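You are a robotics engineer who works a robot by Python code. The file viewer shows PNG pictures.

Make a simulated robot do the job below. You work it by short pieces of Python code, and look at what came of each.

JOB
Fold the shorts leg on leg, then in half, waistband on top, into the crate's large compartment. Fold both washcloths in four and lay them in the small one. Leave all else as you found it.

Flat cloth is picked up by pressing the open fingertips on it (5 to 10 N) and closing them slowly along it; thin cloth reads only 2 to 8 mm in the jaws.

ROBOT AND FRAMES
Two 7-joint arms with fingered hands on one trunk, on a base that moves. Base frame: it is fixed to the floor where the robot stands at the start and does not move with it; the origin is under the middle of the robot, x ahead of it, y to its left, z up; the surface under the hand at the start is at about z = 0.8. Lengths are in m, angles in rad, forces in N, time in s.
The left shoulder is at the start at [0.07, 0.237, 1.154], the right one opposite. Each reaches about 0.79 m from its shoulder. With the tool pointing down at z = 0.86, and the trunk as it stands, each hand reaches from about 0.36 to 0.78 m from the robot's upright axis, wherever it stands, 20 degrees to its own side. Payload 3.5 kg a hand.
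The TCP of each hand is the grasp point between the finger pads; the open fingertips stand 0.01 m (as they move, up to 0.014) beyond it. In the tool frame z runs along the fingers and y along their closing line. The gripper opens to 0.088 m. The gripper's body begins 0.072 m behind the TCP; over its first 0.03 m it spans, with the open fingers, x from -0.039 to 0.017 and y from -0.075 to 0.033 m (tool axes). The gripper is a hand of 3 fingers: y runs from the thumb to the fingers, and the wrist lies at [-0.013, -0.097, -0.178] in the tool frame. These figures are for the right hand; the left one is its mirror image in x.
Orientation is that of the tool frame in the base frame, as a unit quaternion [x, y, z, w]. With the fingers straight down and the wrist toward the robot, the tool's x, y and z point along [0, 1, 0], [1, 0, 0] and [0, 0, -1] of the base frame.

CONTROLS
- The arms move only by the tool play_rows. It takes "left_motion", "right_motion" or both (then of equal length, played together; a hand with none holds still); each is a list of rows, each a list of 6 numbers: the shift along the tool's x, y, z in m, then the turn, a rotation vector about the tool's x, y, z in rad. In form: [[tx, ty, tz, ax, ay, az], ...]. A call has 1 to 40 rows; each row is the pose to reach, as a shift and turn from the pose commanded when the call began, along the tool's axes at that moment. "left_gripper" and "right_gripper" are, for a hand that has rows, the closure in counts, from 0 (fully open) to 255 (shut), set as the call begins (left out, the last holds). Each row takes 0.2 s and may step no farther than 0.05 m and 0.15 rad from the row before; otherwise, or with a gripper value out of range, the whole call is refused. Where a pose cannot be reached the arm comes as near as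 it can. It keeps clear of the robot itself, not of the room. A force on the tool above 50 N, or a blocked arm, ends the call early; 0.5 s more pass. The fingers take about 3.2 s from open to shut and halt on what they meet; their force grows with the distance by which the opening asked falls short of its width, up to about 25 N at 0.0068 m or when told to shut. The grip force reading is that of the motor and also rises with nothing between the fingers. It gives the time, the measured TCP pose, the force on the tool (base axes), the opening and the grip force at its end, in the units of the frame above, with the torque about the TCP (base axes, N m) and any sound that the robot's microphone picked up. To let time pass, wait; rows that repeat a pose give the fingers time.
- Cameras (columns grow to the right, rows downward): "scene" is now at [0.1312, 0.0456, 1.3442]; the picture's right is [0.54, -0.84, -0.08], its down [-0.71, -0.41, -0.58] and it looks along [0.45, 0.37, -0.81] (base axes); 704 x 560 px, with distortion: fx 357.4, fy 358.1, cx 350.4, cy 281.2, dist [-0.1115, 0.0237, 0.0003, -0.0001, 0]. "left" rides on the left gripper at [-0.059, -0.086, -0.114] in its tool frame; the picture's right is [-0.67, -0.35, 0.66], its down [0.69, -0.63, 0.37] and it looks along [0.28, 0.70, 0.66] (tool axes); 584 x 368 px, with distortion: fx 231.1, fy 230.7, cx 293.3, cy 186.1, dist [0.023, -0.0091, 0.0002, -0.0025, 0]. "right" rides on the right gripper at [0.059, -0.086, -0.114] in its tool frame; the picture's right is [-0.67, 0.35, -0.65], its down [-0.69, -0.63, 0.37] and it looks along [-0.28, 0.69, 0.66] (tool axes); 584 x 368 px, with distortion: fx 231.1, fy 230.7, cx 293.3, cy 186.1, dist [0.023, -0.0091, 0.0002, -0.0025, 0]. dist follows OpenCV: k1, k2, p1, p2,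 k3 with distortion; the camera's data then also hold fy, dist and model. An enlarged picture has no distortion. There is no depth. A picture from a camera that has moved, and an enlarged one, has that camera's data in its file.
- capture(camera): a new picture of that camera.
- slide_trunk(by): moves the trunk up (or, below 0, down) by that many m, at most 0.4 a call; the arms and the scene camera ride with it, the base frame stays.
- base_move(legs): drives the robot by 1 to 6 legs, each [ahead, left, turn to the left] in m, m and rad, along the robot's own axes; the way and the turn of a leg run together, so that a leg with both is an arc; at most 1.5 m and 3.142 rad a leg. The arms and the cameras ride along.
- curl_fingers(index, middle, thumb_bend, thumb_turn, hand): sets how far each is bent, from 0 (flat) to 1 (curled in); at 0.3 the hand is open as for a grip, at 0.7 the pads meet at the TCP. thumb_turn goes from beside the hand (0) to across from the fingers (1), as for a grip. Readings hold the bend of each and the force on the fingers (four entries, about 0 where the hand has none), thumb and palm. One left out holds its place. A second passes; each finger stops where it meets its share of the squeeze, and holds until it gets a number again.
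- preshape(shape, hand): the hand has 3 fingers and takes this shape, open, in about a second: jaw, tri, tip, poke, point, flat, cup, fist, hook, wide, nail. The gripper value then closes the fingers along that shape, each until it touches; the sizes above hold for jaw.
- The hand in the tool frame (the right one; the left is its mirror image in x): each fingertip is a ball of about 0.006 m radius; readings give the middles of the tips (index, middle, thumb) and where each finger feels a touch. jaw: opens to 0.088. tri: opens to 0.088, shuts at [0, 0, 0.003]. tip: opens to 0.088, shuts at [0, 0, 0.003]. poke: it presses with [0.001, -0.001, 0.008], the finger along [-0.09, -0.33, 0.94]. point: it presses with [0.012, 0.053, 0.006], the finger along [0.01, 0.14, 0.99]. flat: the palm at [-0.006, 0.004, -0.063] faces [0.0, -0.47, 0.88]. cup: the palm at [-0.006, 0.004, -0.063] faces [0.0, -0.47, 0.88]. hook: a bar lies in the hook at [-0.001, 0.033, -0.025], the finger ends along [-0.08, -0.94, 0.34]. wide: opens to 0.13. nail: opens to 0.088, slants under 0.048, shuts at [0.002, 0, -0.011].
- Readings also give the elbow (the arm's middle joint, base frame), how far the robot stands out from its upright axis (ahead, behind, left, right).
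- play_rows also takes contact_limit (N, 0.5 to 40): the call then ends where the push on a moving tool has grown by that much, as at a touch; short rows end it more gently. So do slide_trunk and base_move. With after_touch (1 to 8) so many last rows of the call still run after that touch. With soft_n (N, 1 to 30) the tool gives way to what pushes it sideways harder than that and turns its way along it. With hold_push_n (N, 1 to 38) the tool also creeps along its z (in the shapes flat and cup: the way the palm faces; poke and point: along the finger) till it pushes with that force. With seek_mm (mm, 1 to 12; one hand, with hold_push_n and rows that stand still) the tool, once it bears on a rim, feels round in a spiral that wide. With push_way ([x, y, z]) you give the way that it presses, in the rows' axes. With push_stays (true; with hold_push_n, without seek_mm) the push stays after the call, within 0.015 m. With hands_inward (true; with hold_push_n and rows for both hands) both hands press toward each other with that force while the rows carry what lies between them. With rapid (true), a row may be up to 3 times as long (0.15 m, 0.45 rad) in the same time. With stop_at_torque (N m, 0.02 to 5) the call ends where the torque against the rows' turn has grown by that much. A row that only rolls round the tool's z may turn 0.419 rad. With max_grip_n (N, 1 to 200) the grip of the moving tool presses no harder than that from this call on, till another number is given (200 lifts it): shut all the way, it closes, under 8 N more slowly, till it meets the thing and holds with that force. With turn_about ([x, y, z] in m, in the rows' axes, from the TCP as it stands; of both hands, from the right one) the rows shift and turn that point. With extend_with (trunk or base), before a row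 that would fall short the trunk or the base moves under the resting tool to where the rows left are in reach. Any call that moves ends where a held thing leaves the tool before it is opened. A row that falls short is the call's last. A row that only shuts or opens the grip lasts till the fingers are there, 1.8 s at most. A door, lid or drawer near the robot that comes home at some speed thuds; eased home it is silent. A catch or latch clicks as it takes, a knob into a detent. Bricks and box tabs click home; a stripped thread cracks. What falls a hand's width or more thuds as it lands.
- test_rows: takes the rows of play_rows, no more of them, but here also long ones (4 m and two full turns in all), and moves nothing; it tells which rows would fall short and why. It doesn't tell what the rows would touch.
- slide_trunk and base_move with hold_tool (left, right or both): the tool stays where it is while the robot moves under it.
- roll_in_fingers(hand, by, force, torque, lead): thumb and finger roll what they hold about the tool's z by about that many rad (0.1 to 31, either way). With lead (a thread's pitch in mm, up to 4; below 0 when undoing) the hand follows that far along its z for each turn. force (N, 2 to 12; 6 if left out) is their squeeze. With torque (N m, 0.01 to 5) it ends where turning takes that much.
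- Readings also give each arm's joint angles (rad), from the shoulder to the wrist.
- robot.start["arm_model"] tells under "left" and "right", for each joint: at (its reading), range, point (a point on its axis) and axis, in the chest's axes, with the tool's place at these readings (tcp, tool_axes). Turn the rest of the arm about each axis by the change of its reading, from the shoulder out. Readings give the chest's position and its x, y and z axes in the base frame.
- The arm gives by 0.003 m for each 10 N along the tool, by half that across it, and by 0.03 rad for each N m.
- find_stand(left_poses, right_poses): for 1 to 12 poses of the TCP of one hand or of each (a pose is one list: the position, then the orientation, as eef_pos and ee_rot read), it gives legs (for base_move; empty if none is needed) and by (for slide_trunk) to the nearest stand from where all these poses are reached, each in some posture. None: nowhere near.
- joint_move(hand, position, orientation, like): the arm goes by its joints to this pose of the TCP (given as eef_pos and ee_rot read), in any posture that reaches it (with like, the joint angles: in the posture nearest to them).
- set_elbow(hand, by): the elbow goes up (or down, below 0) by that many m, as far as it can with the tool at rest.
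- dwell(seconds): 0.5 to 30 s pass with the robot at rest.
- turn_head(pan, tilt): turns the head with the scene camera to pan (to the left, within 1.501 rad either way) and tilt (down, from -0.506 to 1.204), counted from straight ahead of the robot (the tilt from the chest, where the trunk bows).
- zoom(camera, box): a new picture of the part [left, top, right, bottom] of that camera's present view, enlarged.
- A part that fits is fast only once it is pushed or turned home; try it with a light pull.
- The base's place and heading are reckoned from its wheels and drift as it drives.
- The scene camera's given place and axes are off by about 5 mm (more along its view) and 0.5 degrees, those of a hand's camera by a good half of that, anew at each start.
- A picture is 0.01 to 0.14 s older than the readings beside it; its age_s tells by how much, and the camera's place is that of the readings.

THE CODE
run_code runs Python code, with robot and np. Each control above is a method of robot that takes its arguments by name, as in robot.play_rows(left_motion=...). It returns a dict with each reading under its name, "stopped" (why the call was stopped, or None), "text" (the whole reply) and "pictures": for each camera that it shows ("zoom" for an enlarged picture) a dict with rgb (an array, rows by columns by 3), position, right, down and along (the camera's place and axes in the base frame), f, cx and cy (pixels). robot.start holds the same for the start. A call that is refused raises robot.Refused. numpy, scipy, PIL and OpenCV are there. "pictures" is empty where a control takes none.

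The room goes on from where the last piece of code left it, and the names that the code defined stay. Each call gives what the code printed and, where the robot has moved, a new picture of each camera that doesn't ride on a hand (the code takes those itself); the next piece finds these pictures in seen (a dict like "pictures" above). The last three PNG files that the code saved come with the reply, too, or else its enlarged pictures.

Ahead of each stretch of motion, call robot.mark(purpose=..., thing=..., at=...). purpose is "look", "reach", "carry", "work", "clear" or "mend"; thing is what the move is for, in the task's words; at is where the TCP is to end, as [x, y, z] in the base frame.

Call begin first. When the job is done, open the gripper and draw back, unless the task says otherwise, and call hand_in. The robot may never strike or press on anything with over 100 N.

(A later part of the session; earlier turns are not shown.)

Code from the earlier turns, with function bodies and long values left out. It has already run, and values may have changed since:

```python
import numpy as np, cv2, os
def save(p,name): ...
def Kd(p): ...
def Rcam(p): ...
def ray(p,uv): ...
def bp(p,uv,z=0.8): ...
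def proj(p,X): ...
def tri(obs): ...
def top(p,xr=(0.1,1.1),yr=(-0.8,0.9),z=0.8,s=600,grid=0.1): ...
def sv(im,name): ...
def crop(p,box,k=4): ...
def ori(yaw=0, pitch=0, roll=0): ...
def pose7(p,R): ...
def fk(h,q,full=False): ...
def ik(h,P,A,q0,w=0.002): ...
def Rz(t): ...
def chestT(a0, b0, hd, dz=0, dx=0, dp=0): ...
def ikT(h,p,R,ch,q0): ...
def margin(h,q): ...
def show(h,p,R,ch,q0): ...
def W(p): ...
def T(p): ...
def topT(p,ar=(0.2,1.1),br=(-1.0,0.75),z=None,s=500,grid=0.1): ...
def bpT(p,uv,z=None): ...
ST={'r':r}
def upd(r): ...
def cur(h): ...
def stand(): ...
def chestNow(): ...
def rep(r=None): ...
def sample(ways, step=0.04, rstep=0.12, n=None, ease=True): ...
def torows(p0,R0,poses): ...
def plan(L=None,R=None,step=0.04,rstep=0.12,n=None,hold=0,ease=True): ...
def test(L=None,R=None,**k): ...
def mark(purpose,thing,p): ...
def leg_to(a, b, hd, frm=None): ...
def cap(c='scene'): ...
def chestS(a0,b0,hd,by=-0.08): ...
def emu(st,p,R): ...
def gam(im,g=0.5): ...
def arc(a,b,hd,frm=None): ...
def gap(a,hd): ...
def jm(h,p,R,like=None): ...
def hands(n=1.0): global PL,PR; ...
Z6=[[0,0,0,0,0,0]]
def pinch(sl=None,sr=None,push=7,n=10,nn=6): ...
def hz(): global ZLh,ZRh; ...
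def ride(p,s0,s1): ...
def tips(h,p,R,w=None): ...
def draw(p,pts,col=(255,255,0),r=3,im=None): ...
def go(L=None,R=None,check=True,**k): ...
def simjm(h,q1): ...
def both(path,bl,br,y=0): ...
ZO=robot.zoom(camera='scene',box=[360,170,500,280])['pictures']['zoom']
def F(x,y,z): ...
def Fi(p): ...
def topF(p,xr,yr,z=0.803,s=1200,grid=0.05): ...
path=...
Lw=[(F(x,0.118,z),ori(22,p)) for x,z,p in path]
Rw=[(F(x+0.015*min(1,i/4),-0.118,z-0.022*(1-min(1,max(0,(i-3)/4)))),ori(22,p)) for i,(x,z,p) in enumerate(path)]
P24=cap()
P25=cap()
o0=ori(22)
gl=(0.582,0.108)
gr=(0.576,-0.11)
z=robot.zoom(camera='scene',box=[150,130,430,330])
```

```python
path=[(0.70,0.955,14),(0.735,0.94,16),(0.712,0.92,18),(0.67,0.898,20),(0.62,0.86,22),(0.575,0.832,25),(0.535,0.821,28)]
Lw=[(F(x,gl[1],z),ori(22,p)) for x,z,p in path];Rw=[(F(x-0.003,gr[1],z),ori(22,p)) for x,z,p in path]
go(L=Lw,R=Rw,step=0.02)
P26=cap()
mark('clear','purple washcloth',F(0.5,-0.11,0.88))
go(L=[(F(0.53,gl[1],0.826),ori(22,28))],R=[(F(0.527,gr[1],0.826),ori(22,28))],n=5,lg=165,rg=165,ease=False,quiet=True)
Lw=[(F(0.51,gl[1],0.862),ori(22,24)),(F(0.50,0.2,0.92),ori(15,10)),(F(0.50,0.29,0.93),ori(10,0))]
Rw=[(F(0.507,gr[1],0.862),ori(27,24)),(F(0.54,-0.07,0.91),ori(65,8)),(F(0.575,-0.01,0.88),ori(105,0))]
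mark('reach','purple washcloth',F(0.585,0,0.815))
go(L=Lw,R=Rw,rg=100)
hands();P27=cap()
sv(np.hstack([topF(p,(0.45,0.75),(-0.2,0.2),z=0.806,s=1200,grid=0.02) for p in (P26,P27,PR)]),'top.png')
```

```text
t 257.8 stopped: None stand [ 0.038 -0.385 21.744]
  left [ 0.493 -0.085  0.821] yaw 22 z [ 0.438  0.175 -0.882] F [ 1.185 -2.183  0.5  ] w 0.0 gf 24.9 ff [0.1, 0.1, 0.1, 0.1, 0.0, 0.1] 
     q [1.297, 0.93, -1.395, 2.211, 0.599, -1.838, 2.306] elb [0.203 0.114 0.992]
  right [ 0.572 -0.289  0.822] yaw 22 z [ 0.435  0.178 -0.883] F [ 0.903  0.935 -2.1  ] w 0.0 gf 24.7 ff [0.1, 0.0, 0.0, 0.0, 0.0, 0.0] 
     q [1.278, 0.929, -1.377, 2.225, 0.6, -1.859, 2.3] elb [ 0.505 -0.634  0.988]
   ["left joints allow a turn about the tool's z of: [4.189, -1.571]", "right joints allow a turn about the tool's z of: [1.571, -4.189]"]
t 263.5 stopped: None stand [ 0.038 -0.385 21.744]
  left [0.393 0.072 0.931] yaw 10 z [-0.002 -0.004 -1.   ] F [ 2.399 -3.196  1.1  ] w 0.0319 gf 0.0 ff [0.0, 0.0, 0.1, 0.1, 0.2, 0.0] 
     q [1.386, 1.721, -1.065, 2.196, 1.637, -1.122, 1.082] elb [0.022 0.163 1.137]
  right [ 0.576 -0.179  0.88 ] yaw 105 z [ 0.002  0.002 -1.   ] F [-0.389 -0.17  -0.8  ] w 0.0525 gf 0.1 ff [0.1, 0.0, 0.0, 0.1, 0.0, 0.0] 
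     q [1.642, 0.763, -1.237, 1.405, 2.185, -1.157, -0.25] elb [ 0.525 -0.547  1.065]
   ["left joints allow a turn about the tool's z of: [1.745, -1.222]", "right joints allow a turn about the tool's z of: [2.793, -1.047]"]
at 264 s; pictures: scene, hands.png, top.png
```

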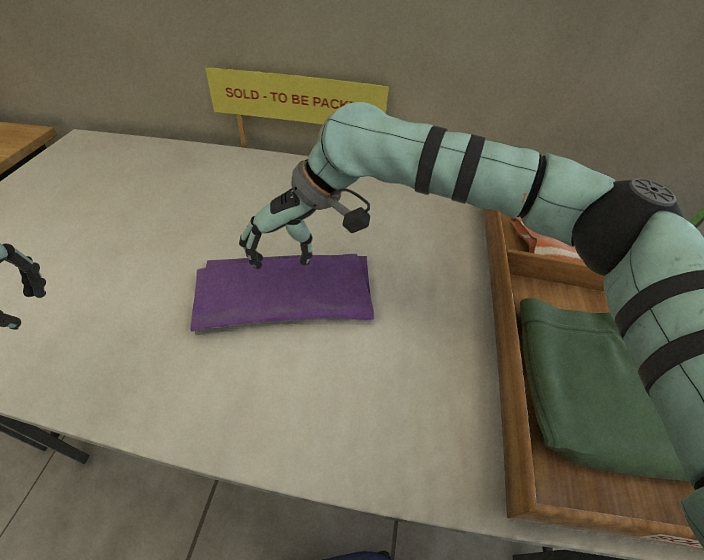

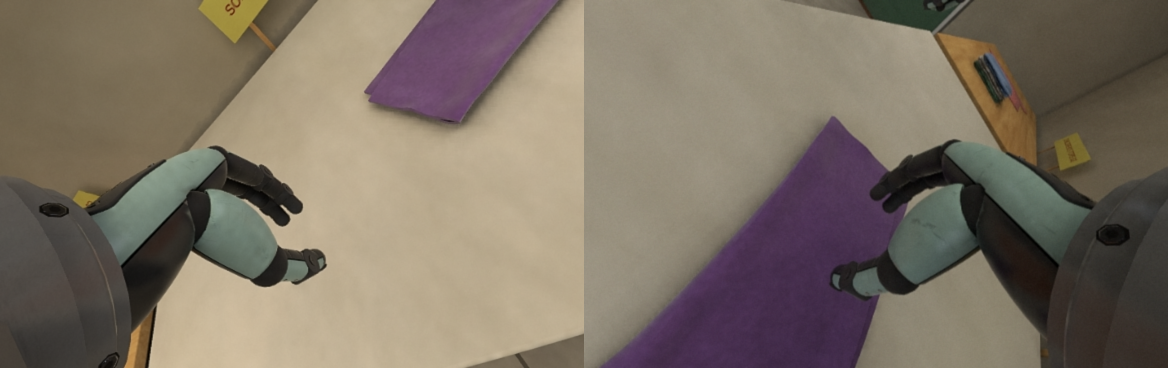

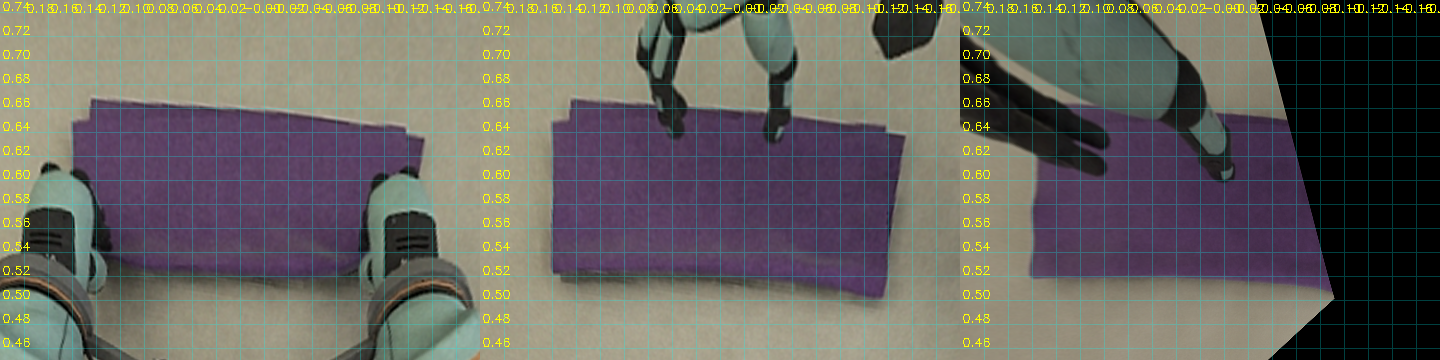

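```python
o9=ori(108);g=(0.58,-0.012)
go(R=[(F(*g,0.829),o9)],step=0.02,quiet=True)
r=upd(robot.play_rows(right_motion=Z6*7,hold_push_n=8));rep()
pinch(None,0.0,push=8,n=11)
mark('carry','purple washcloth',(0.885,-0.793,0.83))
go(R=[(F(*g,0.885),o9)],step=0.018,quiet=True)
hands();z=robot.zoom(camera='left',box=[350,0,584,170]);save(z['pictures']['zoom'],'z1.png')
```

```text
t 266.6 stopped: None stand [ 0.038 -0.385 21.744]
  left [0.393 0.072 0.93 ] yaw 10 z [-0.002 -0.004 -1.   ] F [ 1.671 -2.588  0.5  ] w 0.0319 gf 0.1 ff [0.0, 0.0, 0.0, 0.0, 0.0, 0.0] 
     q [1.384, 1.716, -1.068, 2.192, 1.632, -1.122, 1.084] elb [0.023 0.164 1.137]
  right [ 0.58  -0.179  0.814] yaw 108 z [ 0.004  0.004 -1.   ] F [ 0.486 -0.405  7.   ] w 0.0522 gf 0.0 ff [0.1, 0.0, 0.0, 0.1, 0.1, 0.0] 
     q [1.532, 0.691, -1.251, 1.311, 2.145, -1.101, -0.419] elb [ 0.52  -0.538  1.027]
   ["right joints allow a turn about the tool's z of: [2.793, -0.873]"]
t 271.8 stopped: None stand [ 0.038 -0.385 21.744]
  left [0.392 0.072 0.931] yaw 10 z [-0.002 -0.004 -1.   ] F [ 1.764 -2.625  0.5  ] w 0.0319 gf 0.0 ff [0.0, 0.0, 0.0, 0.0, 0.0, 0.1] 
     q [1.384, 1.714, -1.066, 2.192, 1.634, -1.124, 1.084] elb [0.023 0.164 1.136]
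  right [ 0.579 -0.178  0.816] yaw 108 z [ 0.006 -0.002 -1.   ] F [-0.4    1.446  8.4  ] w 0.0 gf 24.5 ff [0.0, 0.0, 0.0, 0.0, 0.0, 0.0] 
     q [1.539, 0.689, -1.251, 1.311, 2.145, -1.105, -0.41] elb [ 0.52  -0.537  1.028]
   ["right joints allow a turn about the tool's z of: [2.793, -0.873]"]
at 275 s; pictures: scene, hands.png, z1.png
```

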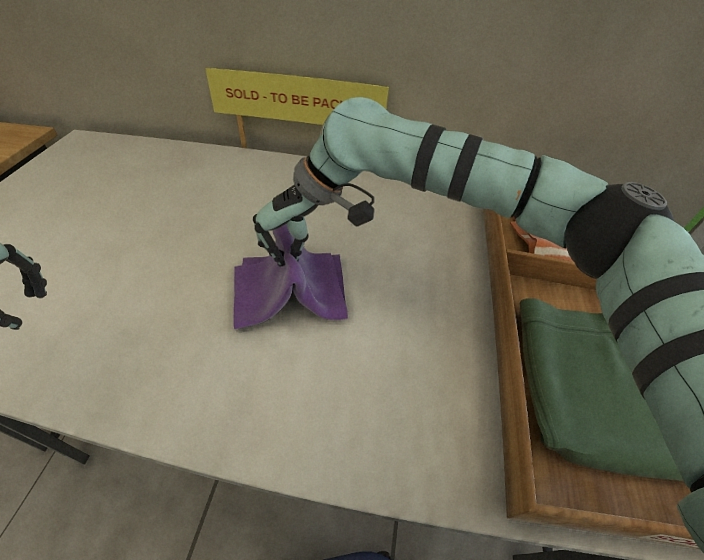

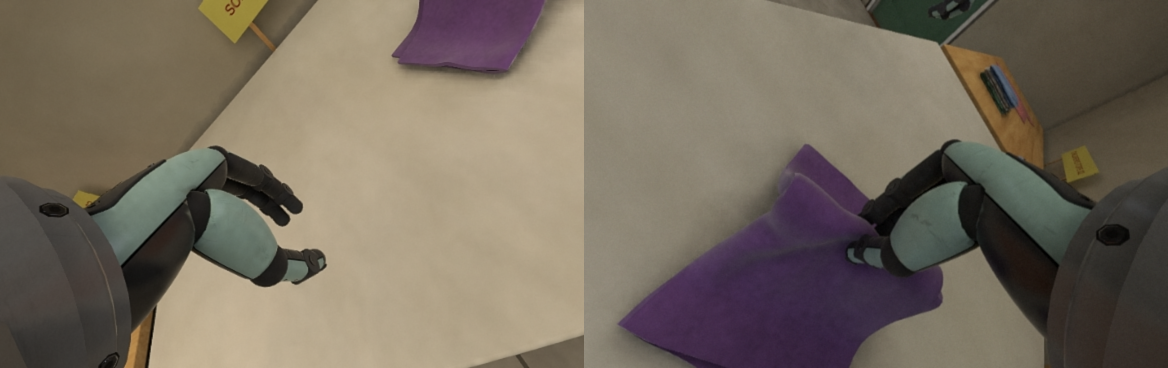

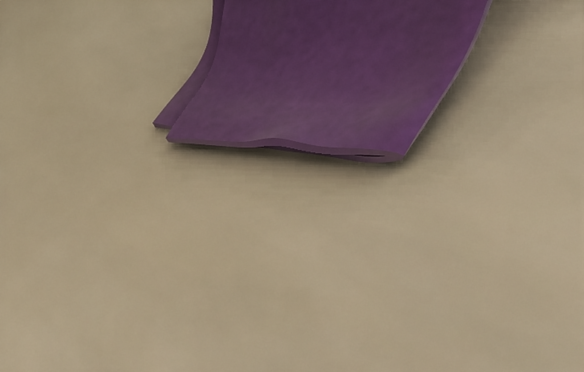

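```python
go(R=[((0.585,-0.20,0.975),ori(102,0)),((0.62,-0.29,1.02),ori(65,0)),((0.66,-0.40,1.03),ori(20,0))],step=0.028,rstep=0.11,quiet=True)
S8=(0.04,-0.51,34)
r=upd(robot.base_move(legs=[arc(*S8)]));rep()
upd(robot.turn_head(pan=-0.7,tilt=0.6))
P28=cap();hands()
sv(np.hstack([topT(P28,(0.6,1.05),(-0.98,-0.48),z=zz,s=1200,grid=0.02) for zz in (0.812,0.86)]),'top.png')
z=robot.zoom(camera='scene',box=[200,110,420,330]); save(z['pictures']['zoom'],'z1.png')
```

```text
t 286.4 stopped: None stand [ 0.04  -0.515 34.521]
  left [0.291 0.01  0.93 ] yaw 22 z [-0.003 -0.003 -1.   ] F [ 1.072 -1.924 -2.   ] w 0.0319 gf 0.0 ff [0.1, 0.0, 0.0, 0.0, 0.1, 0.0] 
     q [1.388, 1.717, -1.065, 2.194, 1.637, -1.126, 1.082] elb [-0.09   0.021  1.136]
  right [ 0.651 -0.394  1.03 ] yaw 32 z [-0.001 -0.002 -1.   ] F [ 0.372 -0.146 -1.4  ] w 0.0 gf 24.4 ff [0.1, 0.1, 0.0, 0.1, 0.0, 0.1] 
     q [2.107, 1.442, -1.553, 1.902, 1.843, -1.426, 1.431] elb [ 0.52  -0.742  1.197]
at 289 s; pictures: scene, hands.png, top.png, z1.png
```

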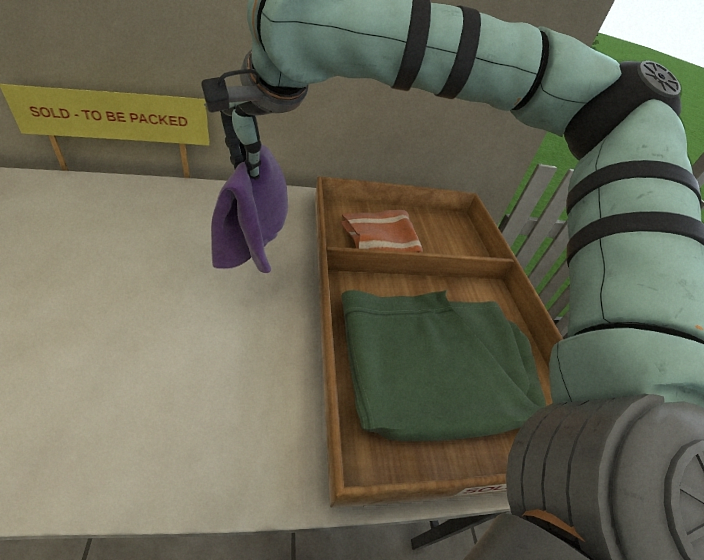

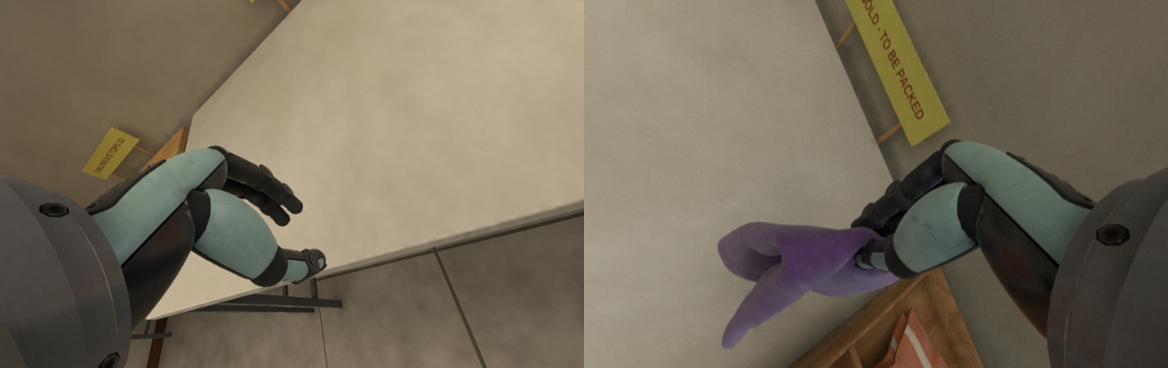

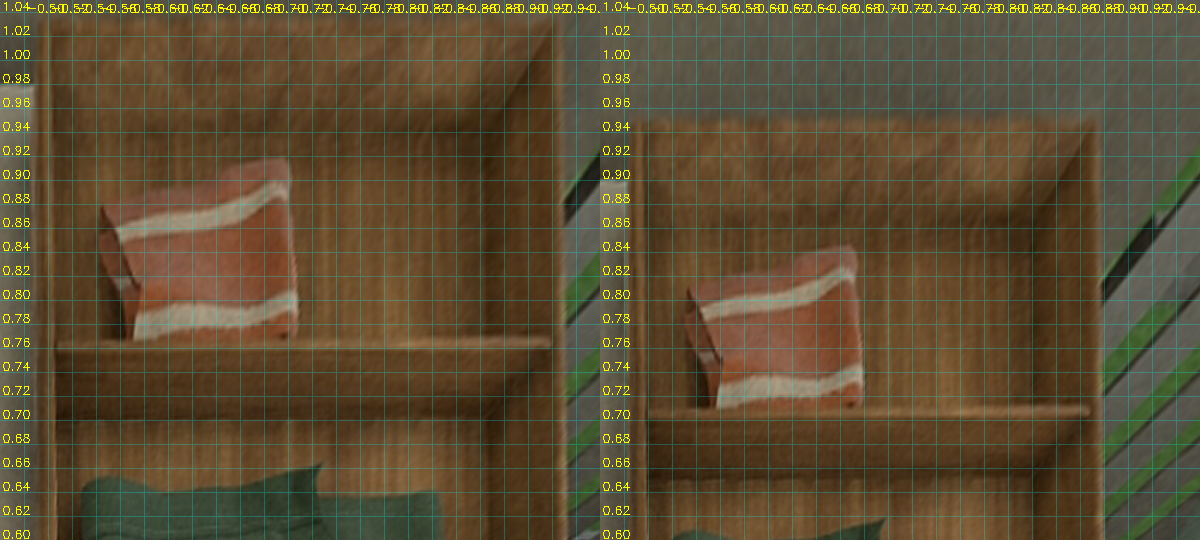

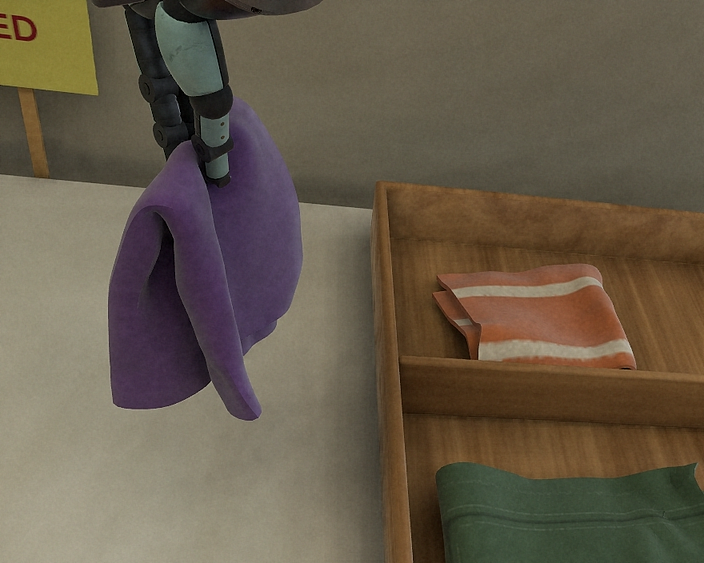

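```python
ZS8=z['pictures']['zoom']
ZR8=robot.zoom(camera='right',box=[110,190,350,360])['pictures']['zoom'];sv(gam(ZR8['rgb'],0.75),'z1.png')
p,R=cur('right')
def intool(X): return R.T@(T(X)-p)
for o in [[(ZS8,(250,418)),(PR,(143,347))],[(ZS8,(160,207)),(PR,(200,255))],[(ZS8,(118,407)),(PR,(136,245))],[(ZS8,(118,407)),(PR,(165,223))]]:
    X,e=tri(o);print(intool(X),np.round(e))
print(p)
im=draw(ZS8,[p+R@np.array([x,0,z_]) for x in (-0.07,0,0.07) for z_ in (-0.015,0.06,0.125)],r=4);sv(im,'z2.png')
```

```text
[ 0.007 -0.078  0.112] [7. 5.]
[ 0.038 -0.047 -0.007] [3. 2.]
[ 0.06  -0.023  0.129] [6. 3.]
[0.052 0.02  0.17 ] [2. 1.]
[ 0.651 -0.394  1.03 ]
at 289 s; pictures: z1.png, z2.png
```

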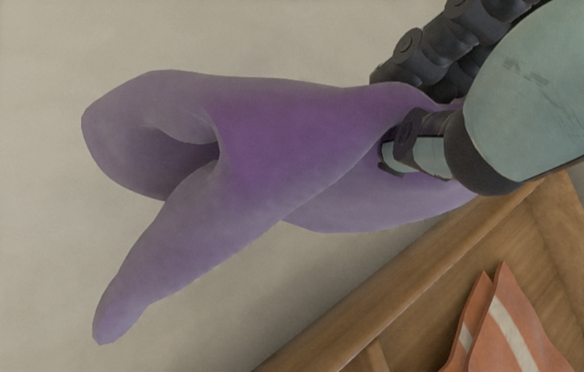

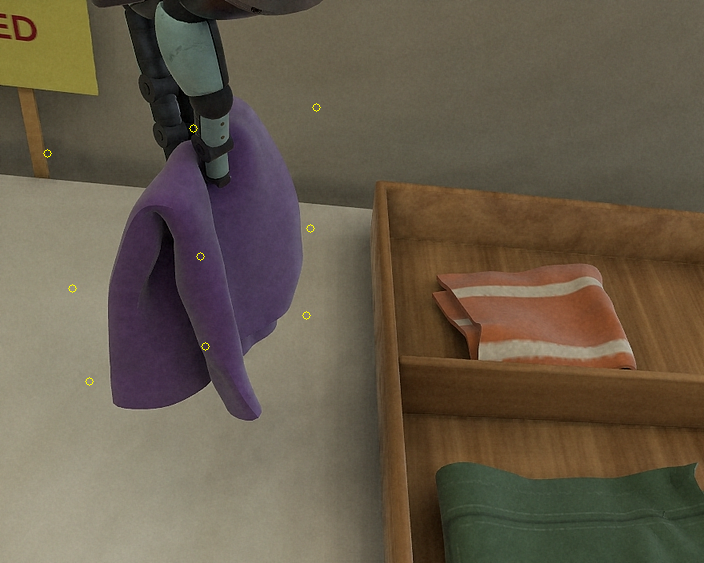

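```python
p_old,R_old=cur('right')
ch=chestNow();qr=ST['r']['right_joint angles']
for pp,y in [((0.75,-0.79,1.02),-35),((0.76,-0.79,0.95),-35),((0.885,-0.79,0.83),-35),((0.885,-0.79,0.83),-10)]: show('right',pp,ori(y),ch,qr)
go(R=[((0.71,-0.58,1.035),ori(0)),((0.765,-0.785,1.025),ori(-35))],step=0.03,rstep=0.1,hold=3)
hands();P29=cap()
z=robot.zoom(camera='scene',box=[360,70,580,290]); ZS9=z['pictures']['zoom']
p,R=cur('right')
sv(draw(ZS9,[p+np.array([0,x,-z_]) for x in (-0.07,0,0.07) for z_ in (-0.015,0.06,0.125)],r=4),'z1.png')
```

```text
right [ 0.75 -0.79  1.02] err 0.000 0.00 m 0.50 q [ 1.97  2.06 -1.62  1.69  1.78 -1.76  1.79] elb [ 0.42 -0.89  1.16] wr [ 0.66 -0.74  1.2 ]
right [ 0.76 -0.79  0.95] err 0.000 0.00 m 0.53 q [ 1.88  2.03 -1.76  1.71  1.63 -1.5   1.81] elb [ 0.43 -0.89  1.16] wr [ 0.67 -0.74  1.13]
right [ 0.885 -0.79   0.83 ] err 0.000 0.00 m 0.77 q [ 1.5   1.5  -1.8   0.94  1.71 -0.98  1.47] elb [ 0.53 -0.78  1.1 ] wr [ 0.8  -0.74  1.01]
right [ 0.885 -0.79   0.83 ] err 0.000 0.00 m 0.87 q [ 1.4   1.58 -1.69  0.96  1.9  -0.7   0.77] elb [ 0.52 -0.81  1.1 ] wr [ 0.79 -0.79  1.01]
t 293.5 stopped: None stand [ 0.04  -0.515 34.521]
  left [0.291 0.009 0.931] yaw 22 z [-0.003 -0.003 -1.   ] F [ 0.497 -2.021  0.5  ] w 0.0319 gf 0.1 ff [0.1, 0.0, 0.2, 0.0, 0.0, 0.0] 
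     q [1.388, 1.716, -1.066, 2.192, 1.637, -1.126, 1.082] elb [-0.09   0.021  1.136]
  right [ 0.765 -0.786  1.025] yaw -35 z [-0.001 -0.004 -1.   ] F [ 0.223  0.02  -1.1  ] w 0.0 gf 24.5 ff [0.0, 0.0, 0.1, 0.0, 0.0, 0.0] 
     q [1.925, 2.016, -1.569, 1.627, 1.791, -1.766, 1.772] elb [ 0.429 -0.882  1.164]
   ["right joints allow a turn about the tool's z of: [1.047, -1.571]"]
at 294 s; pictures: scene, hands.png, z1.png
```

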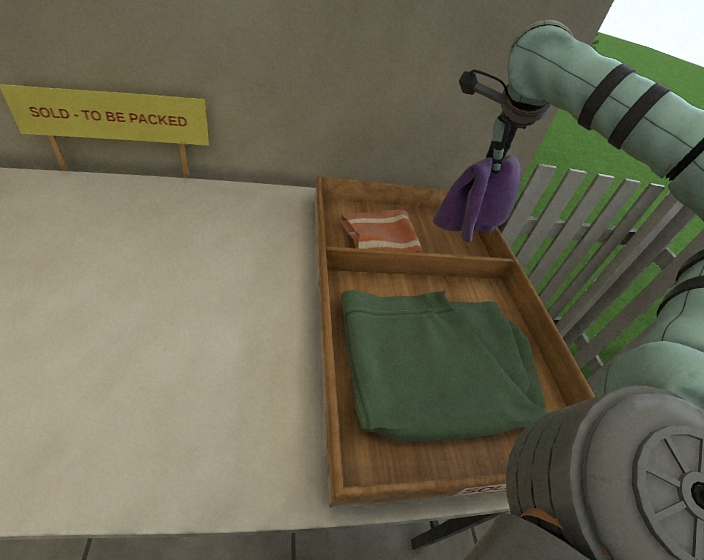

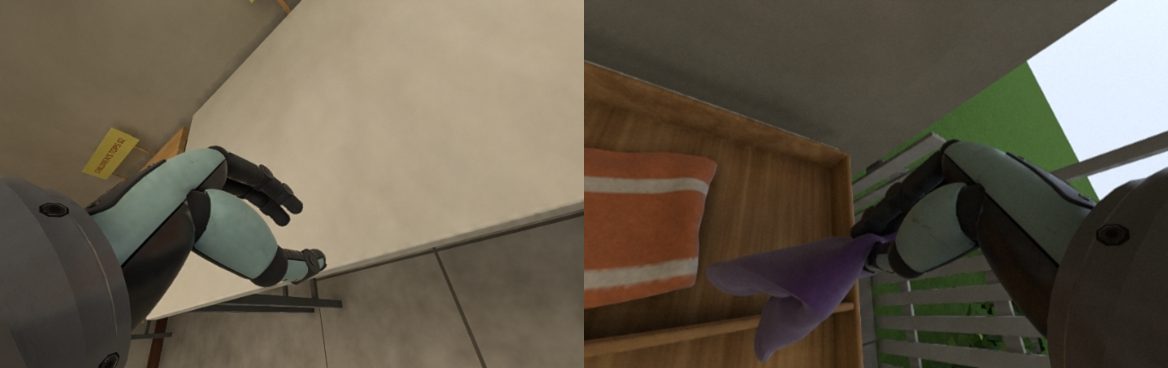

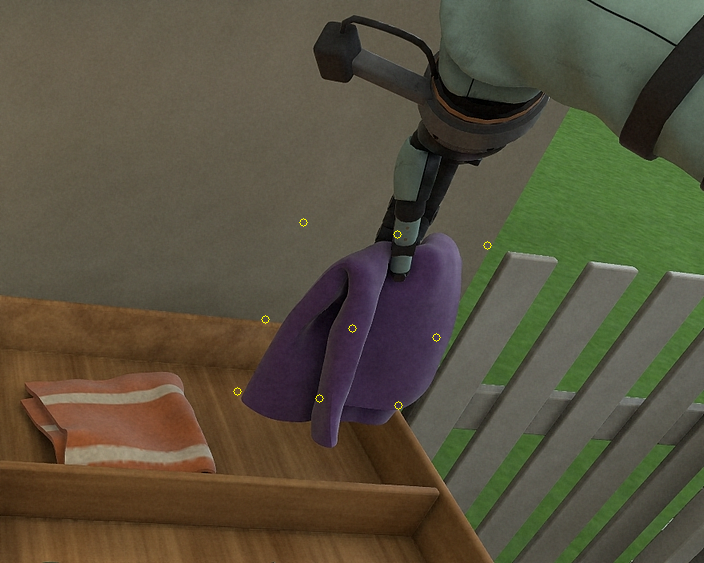

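```python
B=-0.792
go(R=[((0.795,B,0.995),ori(-35)),((0.785,B,0.965),ori(-35)),((0.75,B,0.958),ori(-35))],step=0.018,quiet=True)
ZA=robot.zoom(camera='scene',box=[380,110,560,290])['pictures']['zoom'];PRa=cap('right')
go(R=[((0.765,B,0.938),ori(-35)),((0.80,B,0.913),ori(-35,-2)),((0.84,B,0.876),ori(-33,-4))],step=0.015)
ZB=robot.zoom(camera='scene',box=[380,110,560,290])['pictures']['zoom'];hands()
sv(np.hstack([ZA['rgb'],ZB['rgb']]),'z1.png');sv(gam(np.hstack([PRa['rgb'],PR['rgb']]),0.75),'hands.png')
```

```text
t 299.1 stopped: None stand [ 0.04  -0.515 34.521]
  left [0.291 0.009 0.931] yaw 22 z [-0.003 -0.003 -1.   ] F [ 0.813 -2.037  0.7  ] w 0.0319 gf 0.1 ff [0.0, 0.0, 0.1, 0.0, 0.1, 0.0] 
     q [1.388, 1.717, -1.065, 2.194, 1.637, -1.126, 1.082] elb [-0.09   0.021  1.136]
  right [ 0.84  -0.793  0.875] yaw -33 z [-0.06   0.037 -0.997] F [-0.126 -0.595 -0.5  ] w 0.0 gf 25.6 ff [0.0, 0.0, 0.0, 0.0, 0.1, 0.1] 
     q [1.6, 1.733, -1.738, 1.236, 1.726, -1.147, 1.503] elb [ 0.491 -0.832  1.137]
   ["right joints allow a turn about the tool's z of: [1.047, -1.396]"]
at 301 s; pictures: scene, z1.png, hands.png
```

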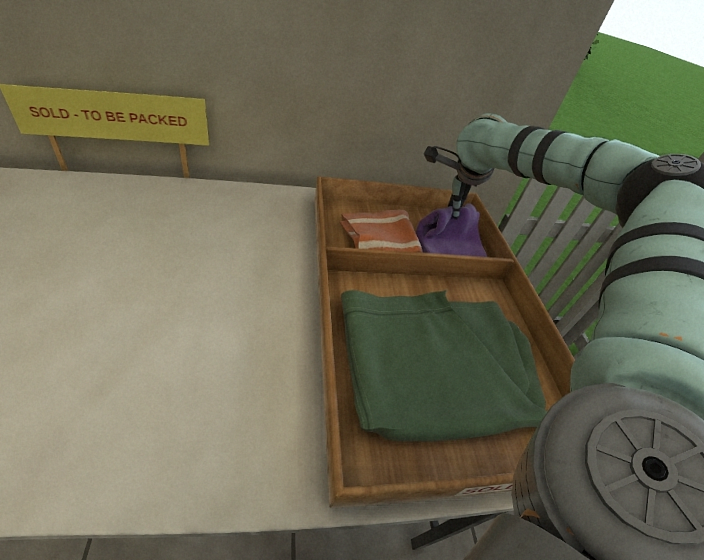

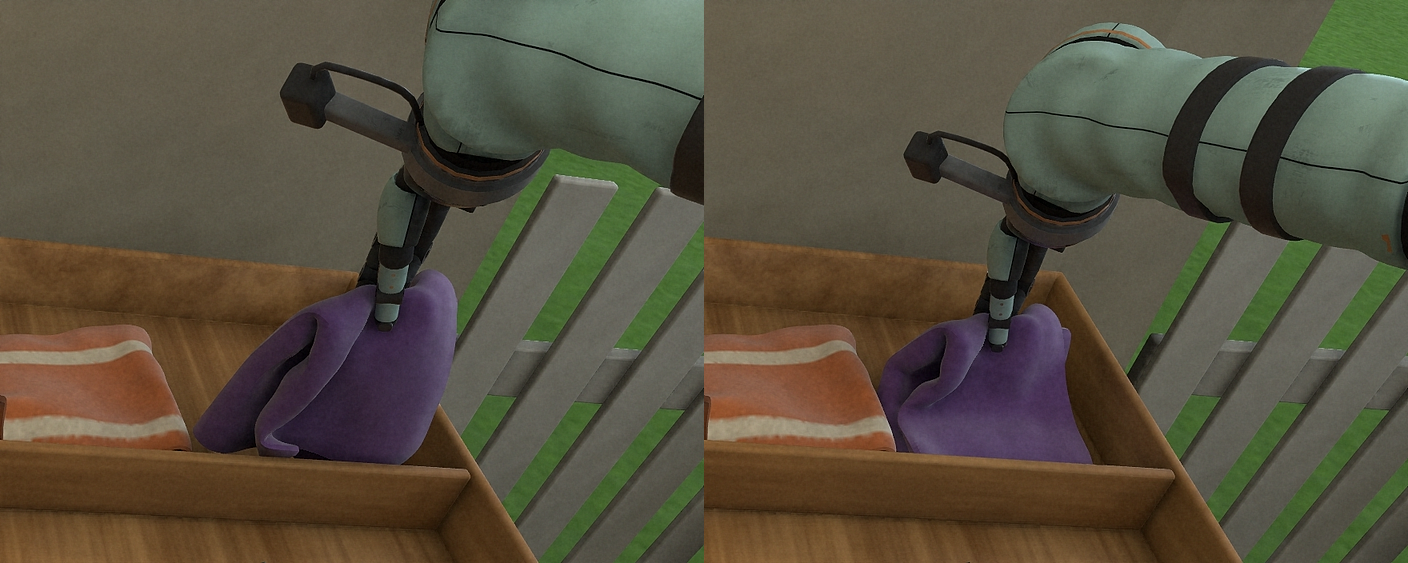

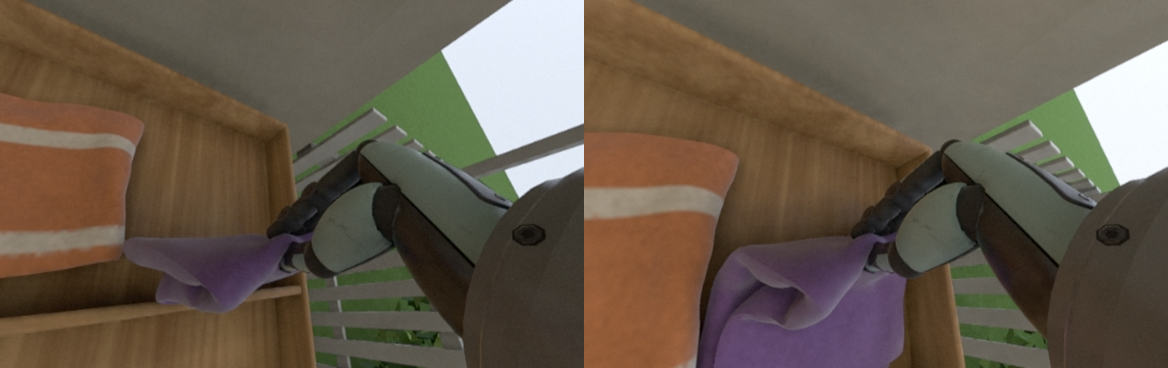

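```python
go(R=[((0.87,B-0.003,0.848),ori(-42,-5,0)),((0.888,B-0.005,0.832),ori(-50,-5,0))],step=0.012,rstep=0.06)
ZB=robot.zoom(camera='scene',box=[400,160,520,280])['pictures']['zoom'];hands();save(ZB,'z1.png')
sv(gam(PR['rgb'],0.75),'hands.png')
```

```text
t 303.0 stopped: None stand [ 0.04  -0.515 34.521]
  left [0.291 0.009 0.931] yaw 22 z [-0.003 -0.003 -1.   ] F [ 0.533 -1.928  1.   ] w 0.0319 gf 0.0 ff [0.0, 0.1, 0.0, 0.0, 0.1, 0.1] 
     q [1.388, 1.717, -1.065, 2.194, 1.637, -1.124, 1.082] elb [-0.09   0.021  1.136]
  right [ 0.888 -0.796  0.833] yaw -50 z [-0.058  0.069 -0.996] F [-0.405 -0.486  1.   ] w 0.0 gf 25.6 ff [0.0, 0.0, 0.1, 0.0, 0.0, 0.0] 
     q [1.51, 1.379, -1.806, 0.665, 1.96, -1.197, 1.539] elb [ 0.543 -0.753  1.087]
   ["right joints allow a turn about the tool's z of: [0.175, -1.222]"]
at 304 s; pictures: scene, z1.png, hands.png
```

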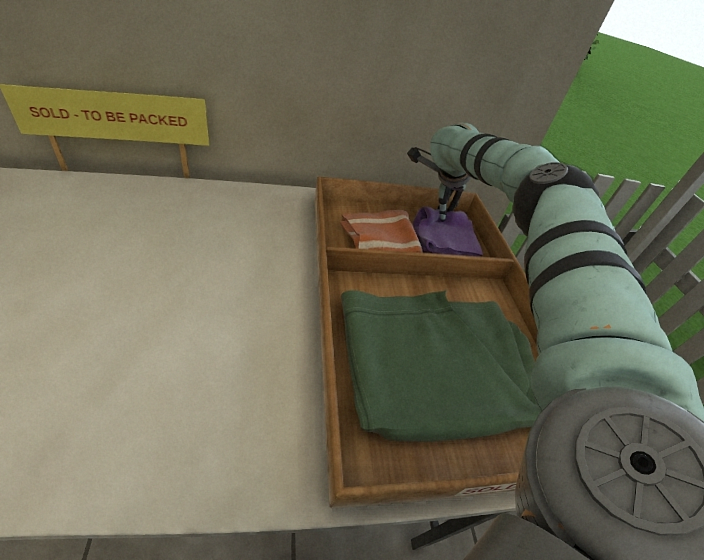

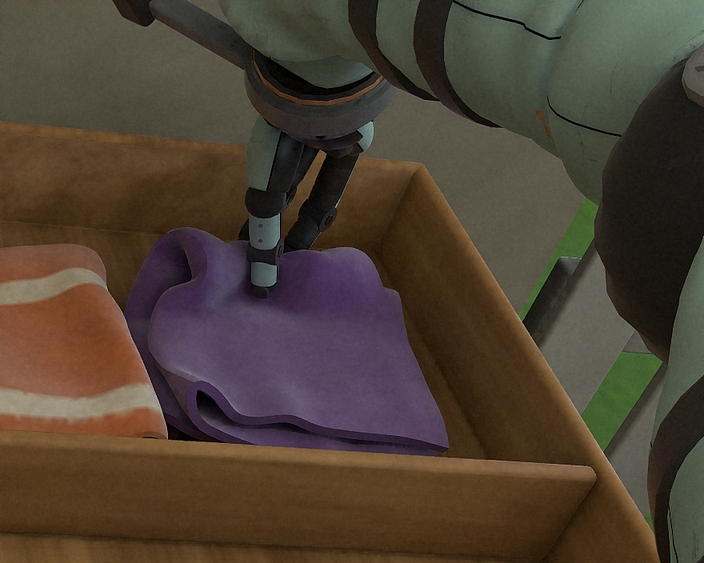

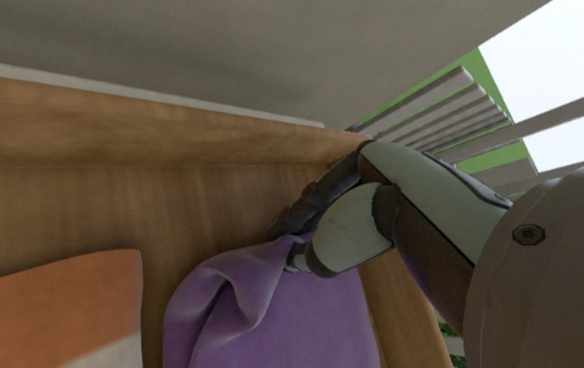

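```python
mark('clear','purple washcloth',(0.8,-0.79,0.97))
go(R=[((0.889,B-0.005,0.838),ori(-50,-4))],n=5,rg=165,ease=False,quiet=True)
go(R=[((0.888,B-0.005,0.885),ori(-48,-2)),((0.86,B-0.01,0.96),ori(-35,0))],step=0.02)
hands();P30=cap()
ZB=robot.zoom(camera='scene',box=[330,170,510,290])['pictures']['zoom'];save(ZB,'z1.png')
sv(gam(PR['rgb'],0.75),'hands.png')
sv(gam(np.hstack([topT(p,(0.68,0.96),(-0.92,-0.5),z=0.82,s=1500,grid=0.02) for p in (P30,PR)]),0.75),'top.png')
```

```text
t 307.9 stopped: None stand [ 0.04  -0.515 34.521]
  left [0.291 0.009 0.931] yaw 22 z [-0.003 -0.003 -1.   ] F [ 0.627 -1.964  0.9  ] w 0.0319 gf 0.0 ff [0.1, 0.0, 0.1, 0.1, 0.0, 0.0] 
     q [1.388, 1.716, -1.066, 2.192, 1.637, -1.124, 1.082] elb [-0.09   0.021  1.136]
  right [ 0.859 -0.802  0.96 ] yaw -35 z [ 0.005  0.006 -1.   ] F [-0.248 -1.729 -0.3  ] w 0.0313 gf 0.0 ff [0.1, 0.0, 0.0, 0.0, 0.0, 0.0] 
     q [1.787, 1.742, -1.723, 1.143, 1.735, -1.34, 1.484] elb [ 0.49  -0.828  1.154]
   ["right joints allow a turn about the tool's z of: [0.873, -1.396]"]
at 308 s; pictures: scene, z1.png, hands.png, top.png
```

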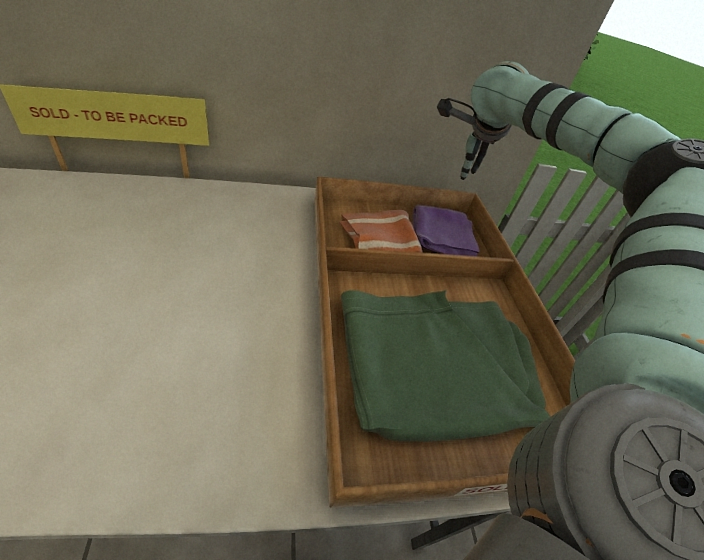

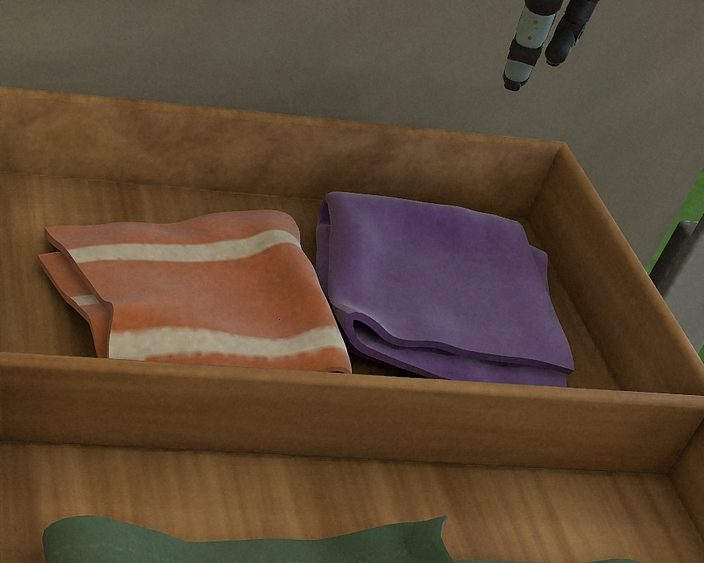

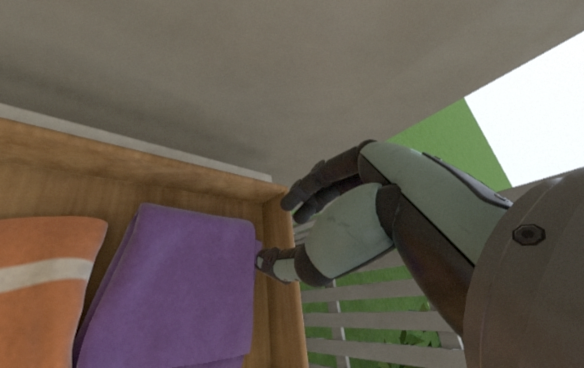

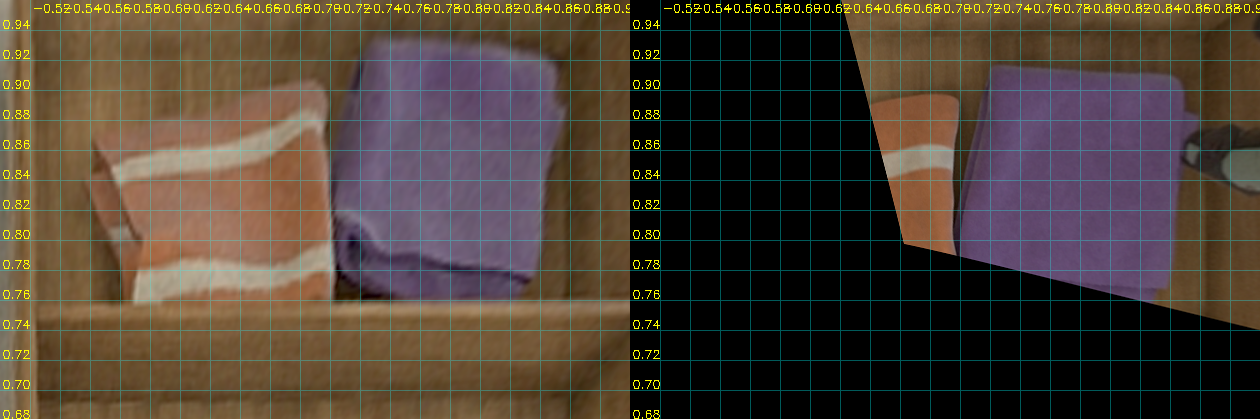

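```python
ZC=robot.zoom(camera='scene',box=[332,200,392,260])['pictures']['zoom'];sv(gam(ZC['rgb'],0.55),'z1.png')
ZD=robot.zoom(camera='scene',box=[405,195,495,265])['pictures']['zoom'];sv(gam(ZD['rgb'],0.55),'z2.png')
sv(gam(ZO['rgb'][230:470,60:300].repeat(3,0).repeat(3,1),0.5),'z3.png')
for nm,o in [('top far corner',[(ZO,(119,252)),(ZB,(46,228))]),('2nd far corner',[(ZO,(107,286)),(ZB,(38,256))]),('ripple',[(ZO,(203,355)),(ZB,(112,304))])]:
    X,e=tri(o);print(nm,T(X),np.round(e,1))
print(T(ZO['position']),T(ZB['position']))
```

```text
top far corner [ 1.085 -0.6    0.669] [2.2 1.8]
2nd far corner [ 1.045 -0.59   0.672] [2.5 2. ]
ripple [ 0.918 -0.623  0.731] [2.  1.6]
[ 0.221 -0.427  1.266] [ 0.23  -0.457  1.265]
at 308 s; pictures: z1.png, z2.png, z3.png
```

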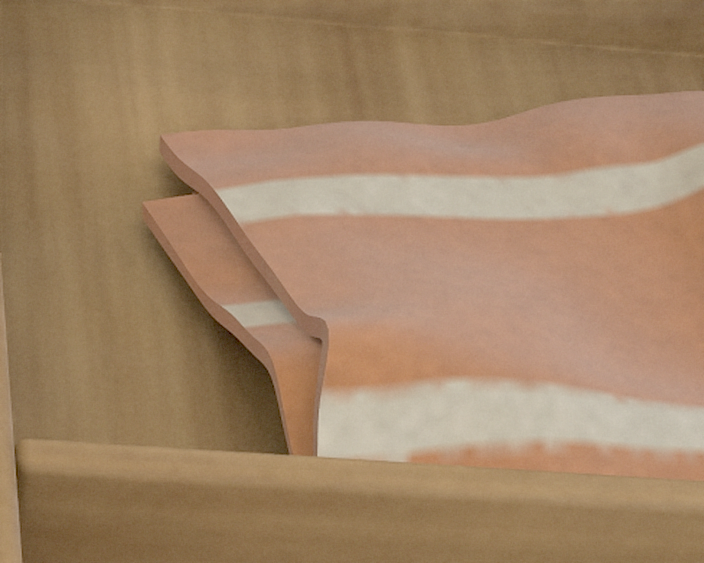

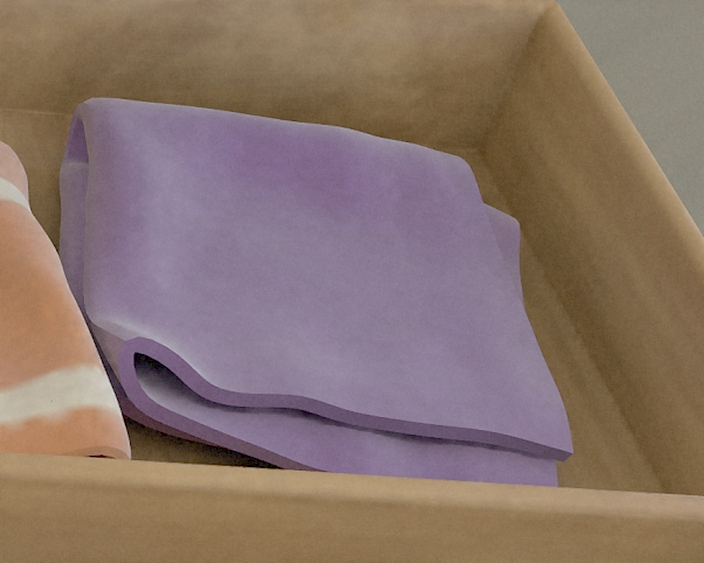

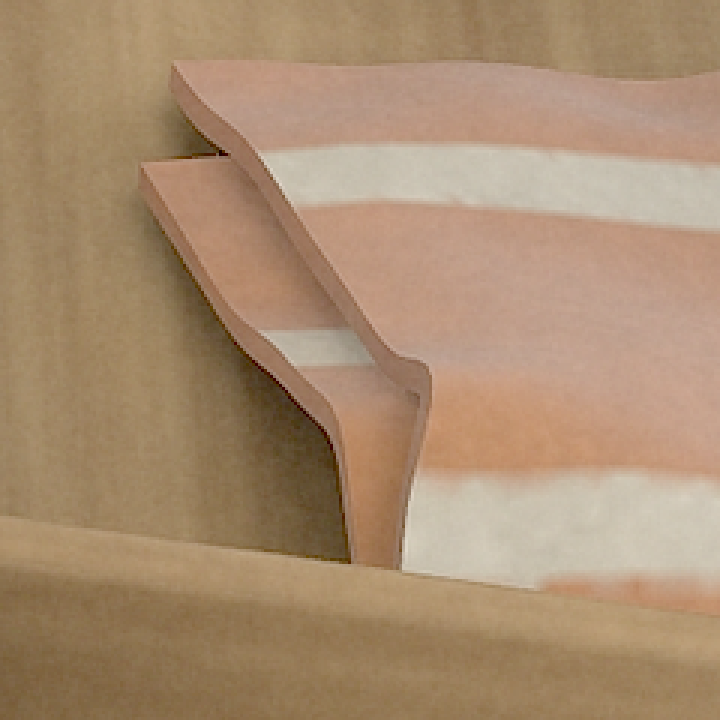

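```python
mark('look','orange washcloth',(0.72,-0.47,0.925))
way=[((0.80,-0.65,0.97),ori(-50)),((0.72,-0.47,0.925),ori(-68))]
test(R=way)
show('right',*way[-1],chestNow(),ST['r']['right_joint angles'])
go(R=way,rg=60)
hands()
ZE=robot.zoom(camera='right',box=[110,40,310,230])['pictures']['zoom'];sv(gam(ZE['rgb'],0.6),'z1.png')
```

```text
rows 11 every row is in reach
right fingertips at the last pose, as now bent (base frame): [[0.86, -0.188, 0.921], [0.85, -0.198, 0.921], [0.826, -0.16, 0.922]]
right [ 0.72  -0.47   0.925] err 0.000 0.00 m 0.03 q [ 2.26  0.95 -2.31  1.37  2.42 -1.87  2.97] elb [ 0.53 -0.6   1.22] wr [ 0.67 -0.38  1.1 ]
t 311.2 stopped: None stand [ 0.04  -0.515 34.521]
  left [0.291 0.01  0.93 ] yaw 22 z [-0.003 -0.003 -1.   ] F [ 0.942 -1.98   0.2  ] w 0.0319 gf 0.1 ff [0.0, 0.0, 0.1, 0.0, 0.1, 0.0] 
     q [1.388, 1.719, -1.065, 2.196, 1.637, -1.124, 1.084] elb [-0.09   0.021  1.136]
  right [ 0.719 -0.471  0.924] yaw -68 z [ 0.004 -0.006 -1.   ] F [-0.498 -0.449 -0.6  ] w 0.0687 gf 0.1 ff [0.1, 0.0, 0.0, 0.1, 0.1, 0.0] 
     q [2.246, 0.993, -2.253, 1.403, 2.395, -1.916, 3.021] elb [ 0.527 -0.614  1.215]
   ["right joints allow a turn about the tool's z of: [0.175, -3.665]"]
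at 311 s; pictures: scene, hands.png, z1.png
```

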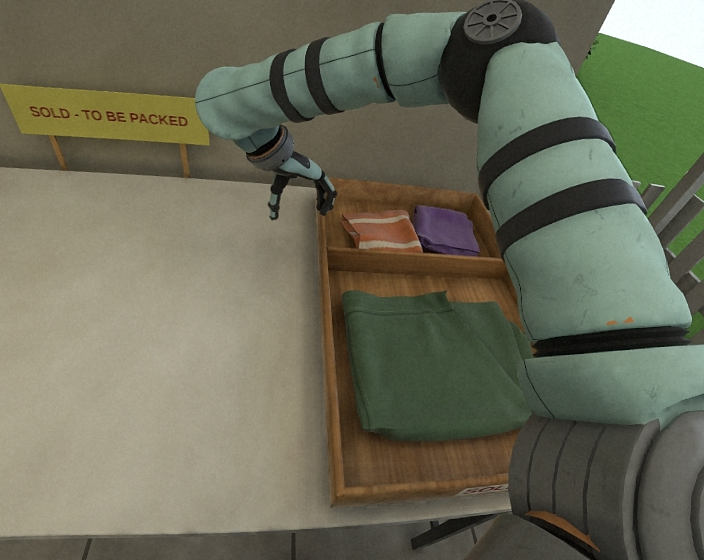

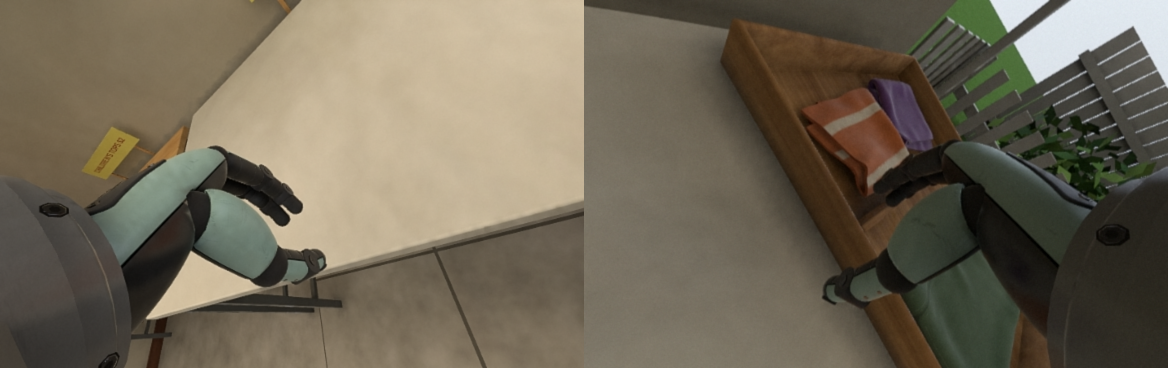

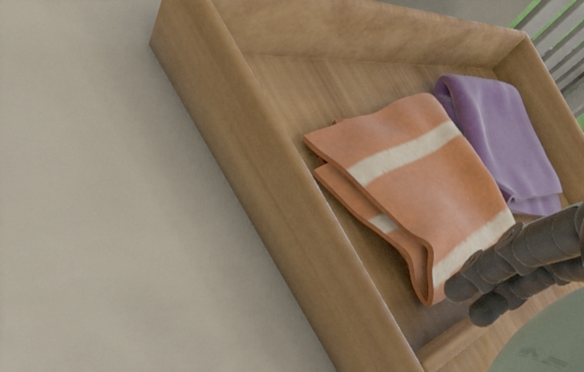

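```python
ZF=robot.zoom(camera='right',box=[205,75,325,205])['pictures']['zoom'];sv(gam(ZF['rgb'],0.55),'z1.png')
ZG=robot.zoom(camera='right',box=[270,65,360,165])['pictures']['zoom'];sv(gam(ZG['rgb'],0.55),'z2.png')
for nm,o in [('top far corner',[(ZC,(162,137)),(ZE,(304,137))]),('2nd far corner',[(ZC,(143,203)),(ZE,(314,170))]),('ripple top',[(ZC,(326,320)),(ZE,(431,245))]),('ripple 2nd',[(ZC,(270,355)),(ZE,(409,258))]),
             ('purple top near left',[(ZD,(137,341)),(ZE,(513,196))]),('purple top near right',[(ZD,(572,453)),(ZE,(562,190))]),('purple fold left',[(ZD,(88,99)),(ZE,(441,76))])]:
    X,e=tri(o);print(nm,T(X),np.round(e,1))
print(T(ZE['position']))
```

```text
top far corner [ 0.869 -0.564  0.819] [4.3 1.6]
2nd far corner [ 0.846 -0.559  0.817] [6.7 2.4]
ripple top [ 0.769 -0.587  0.847] [4.3 1.4]
ripple 2nd [ 0.769 -0.577  0.836] [0.4 0.1]
purple top near left [ 0.781 -0.722  0.842] [1.3 0.4]
purple top near right [ 0.771 -0.854  0.824] [6.6 1.7]
purple fold left [ 0.913 -0.74   0.83 ] [4.4 1.5]
[ 0.74  -0.368  1.038]
at 311 s; pictures: z1.png, z2.png
```

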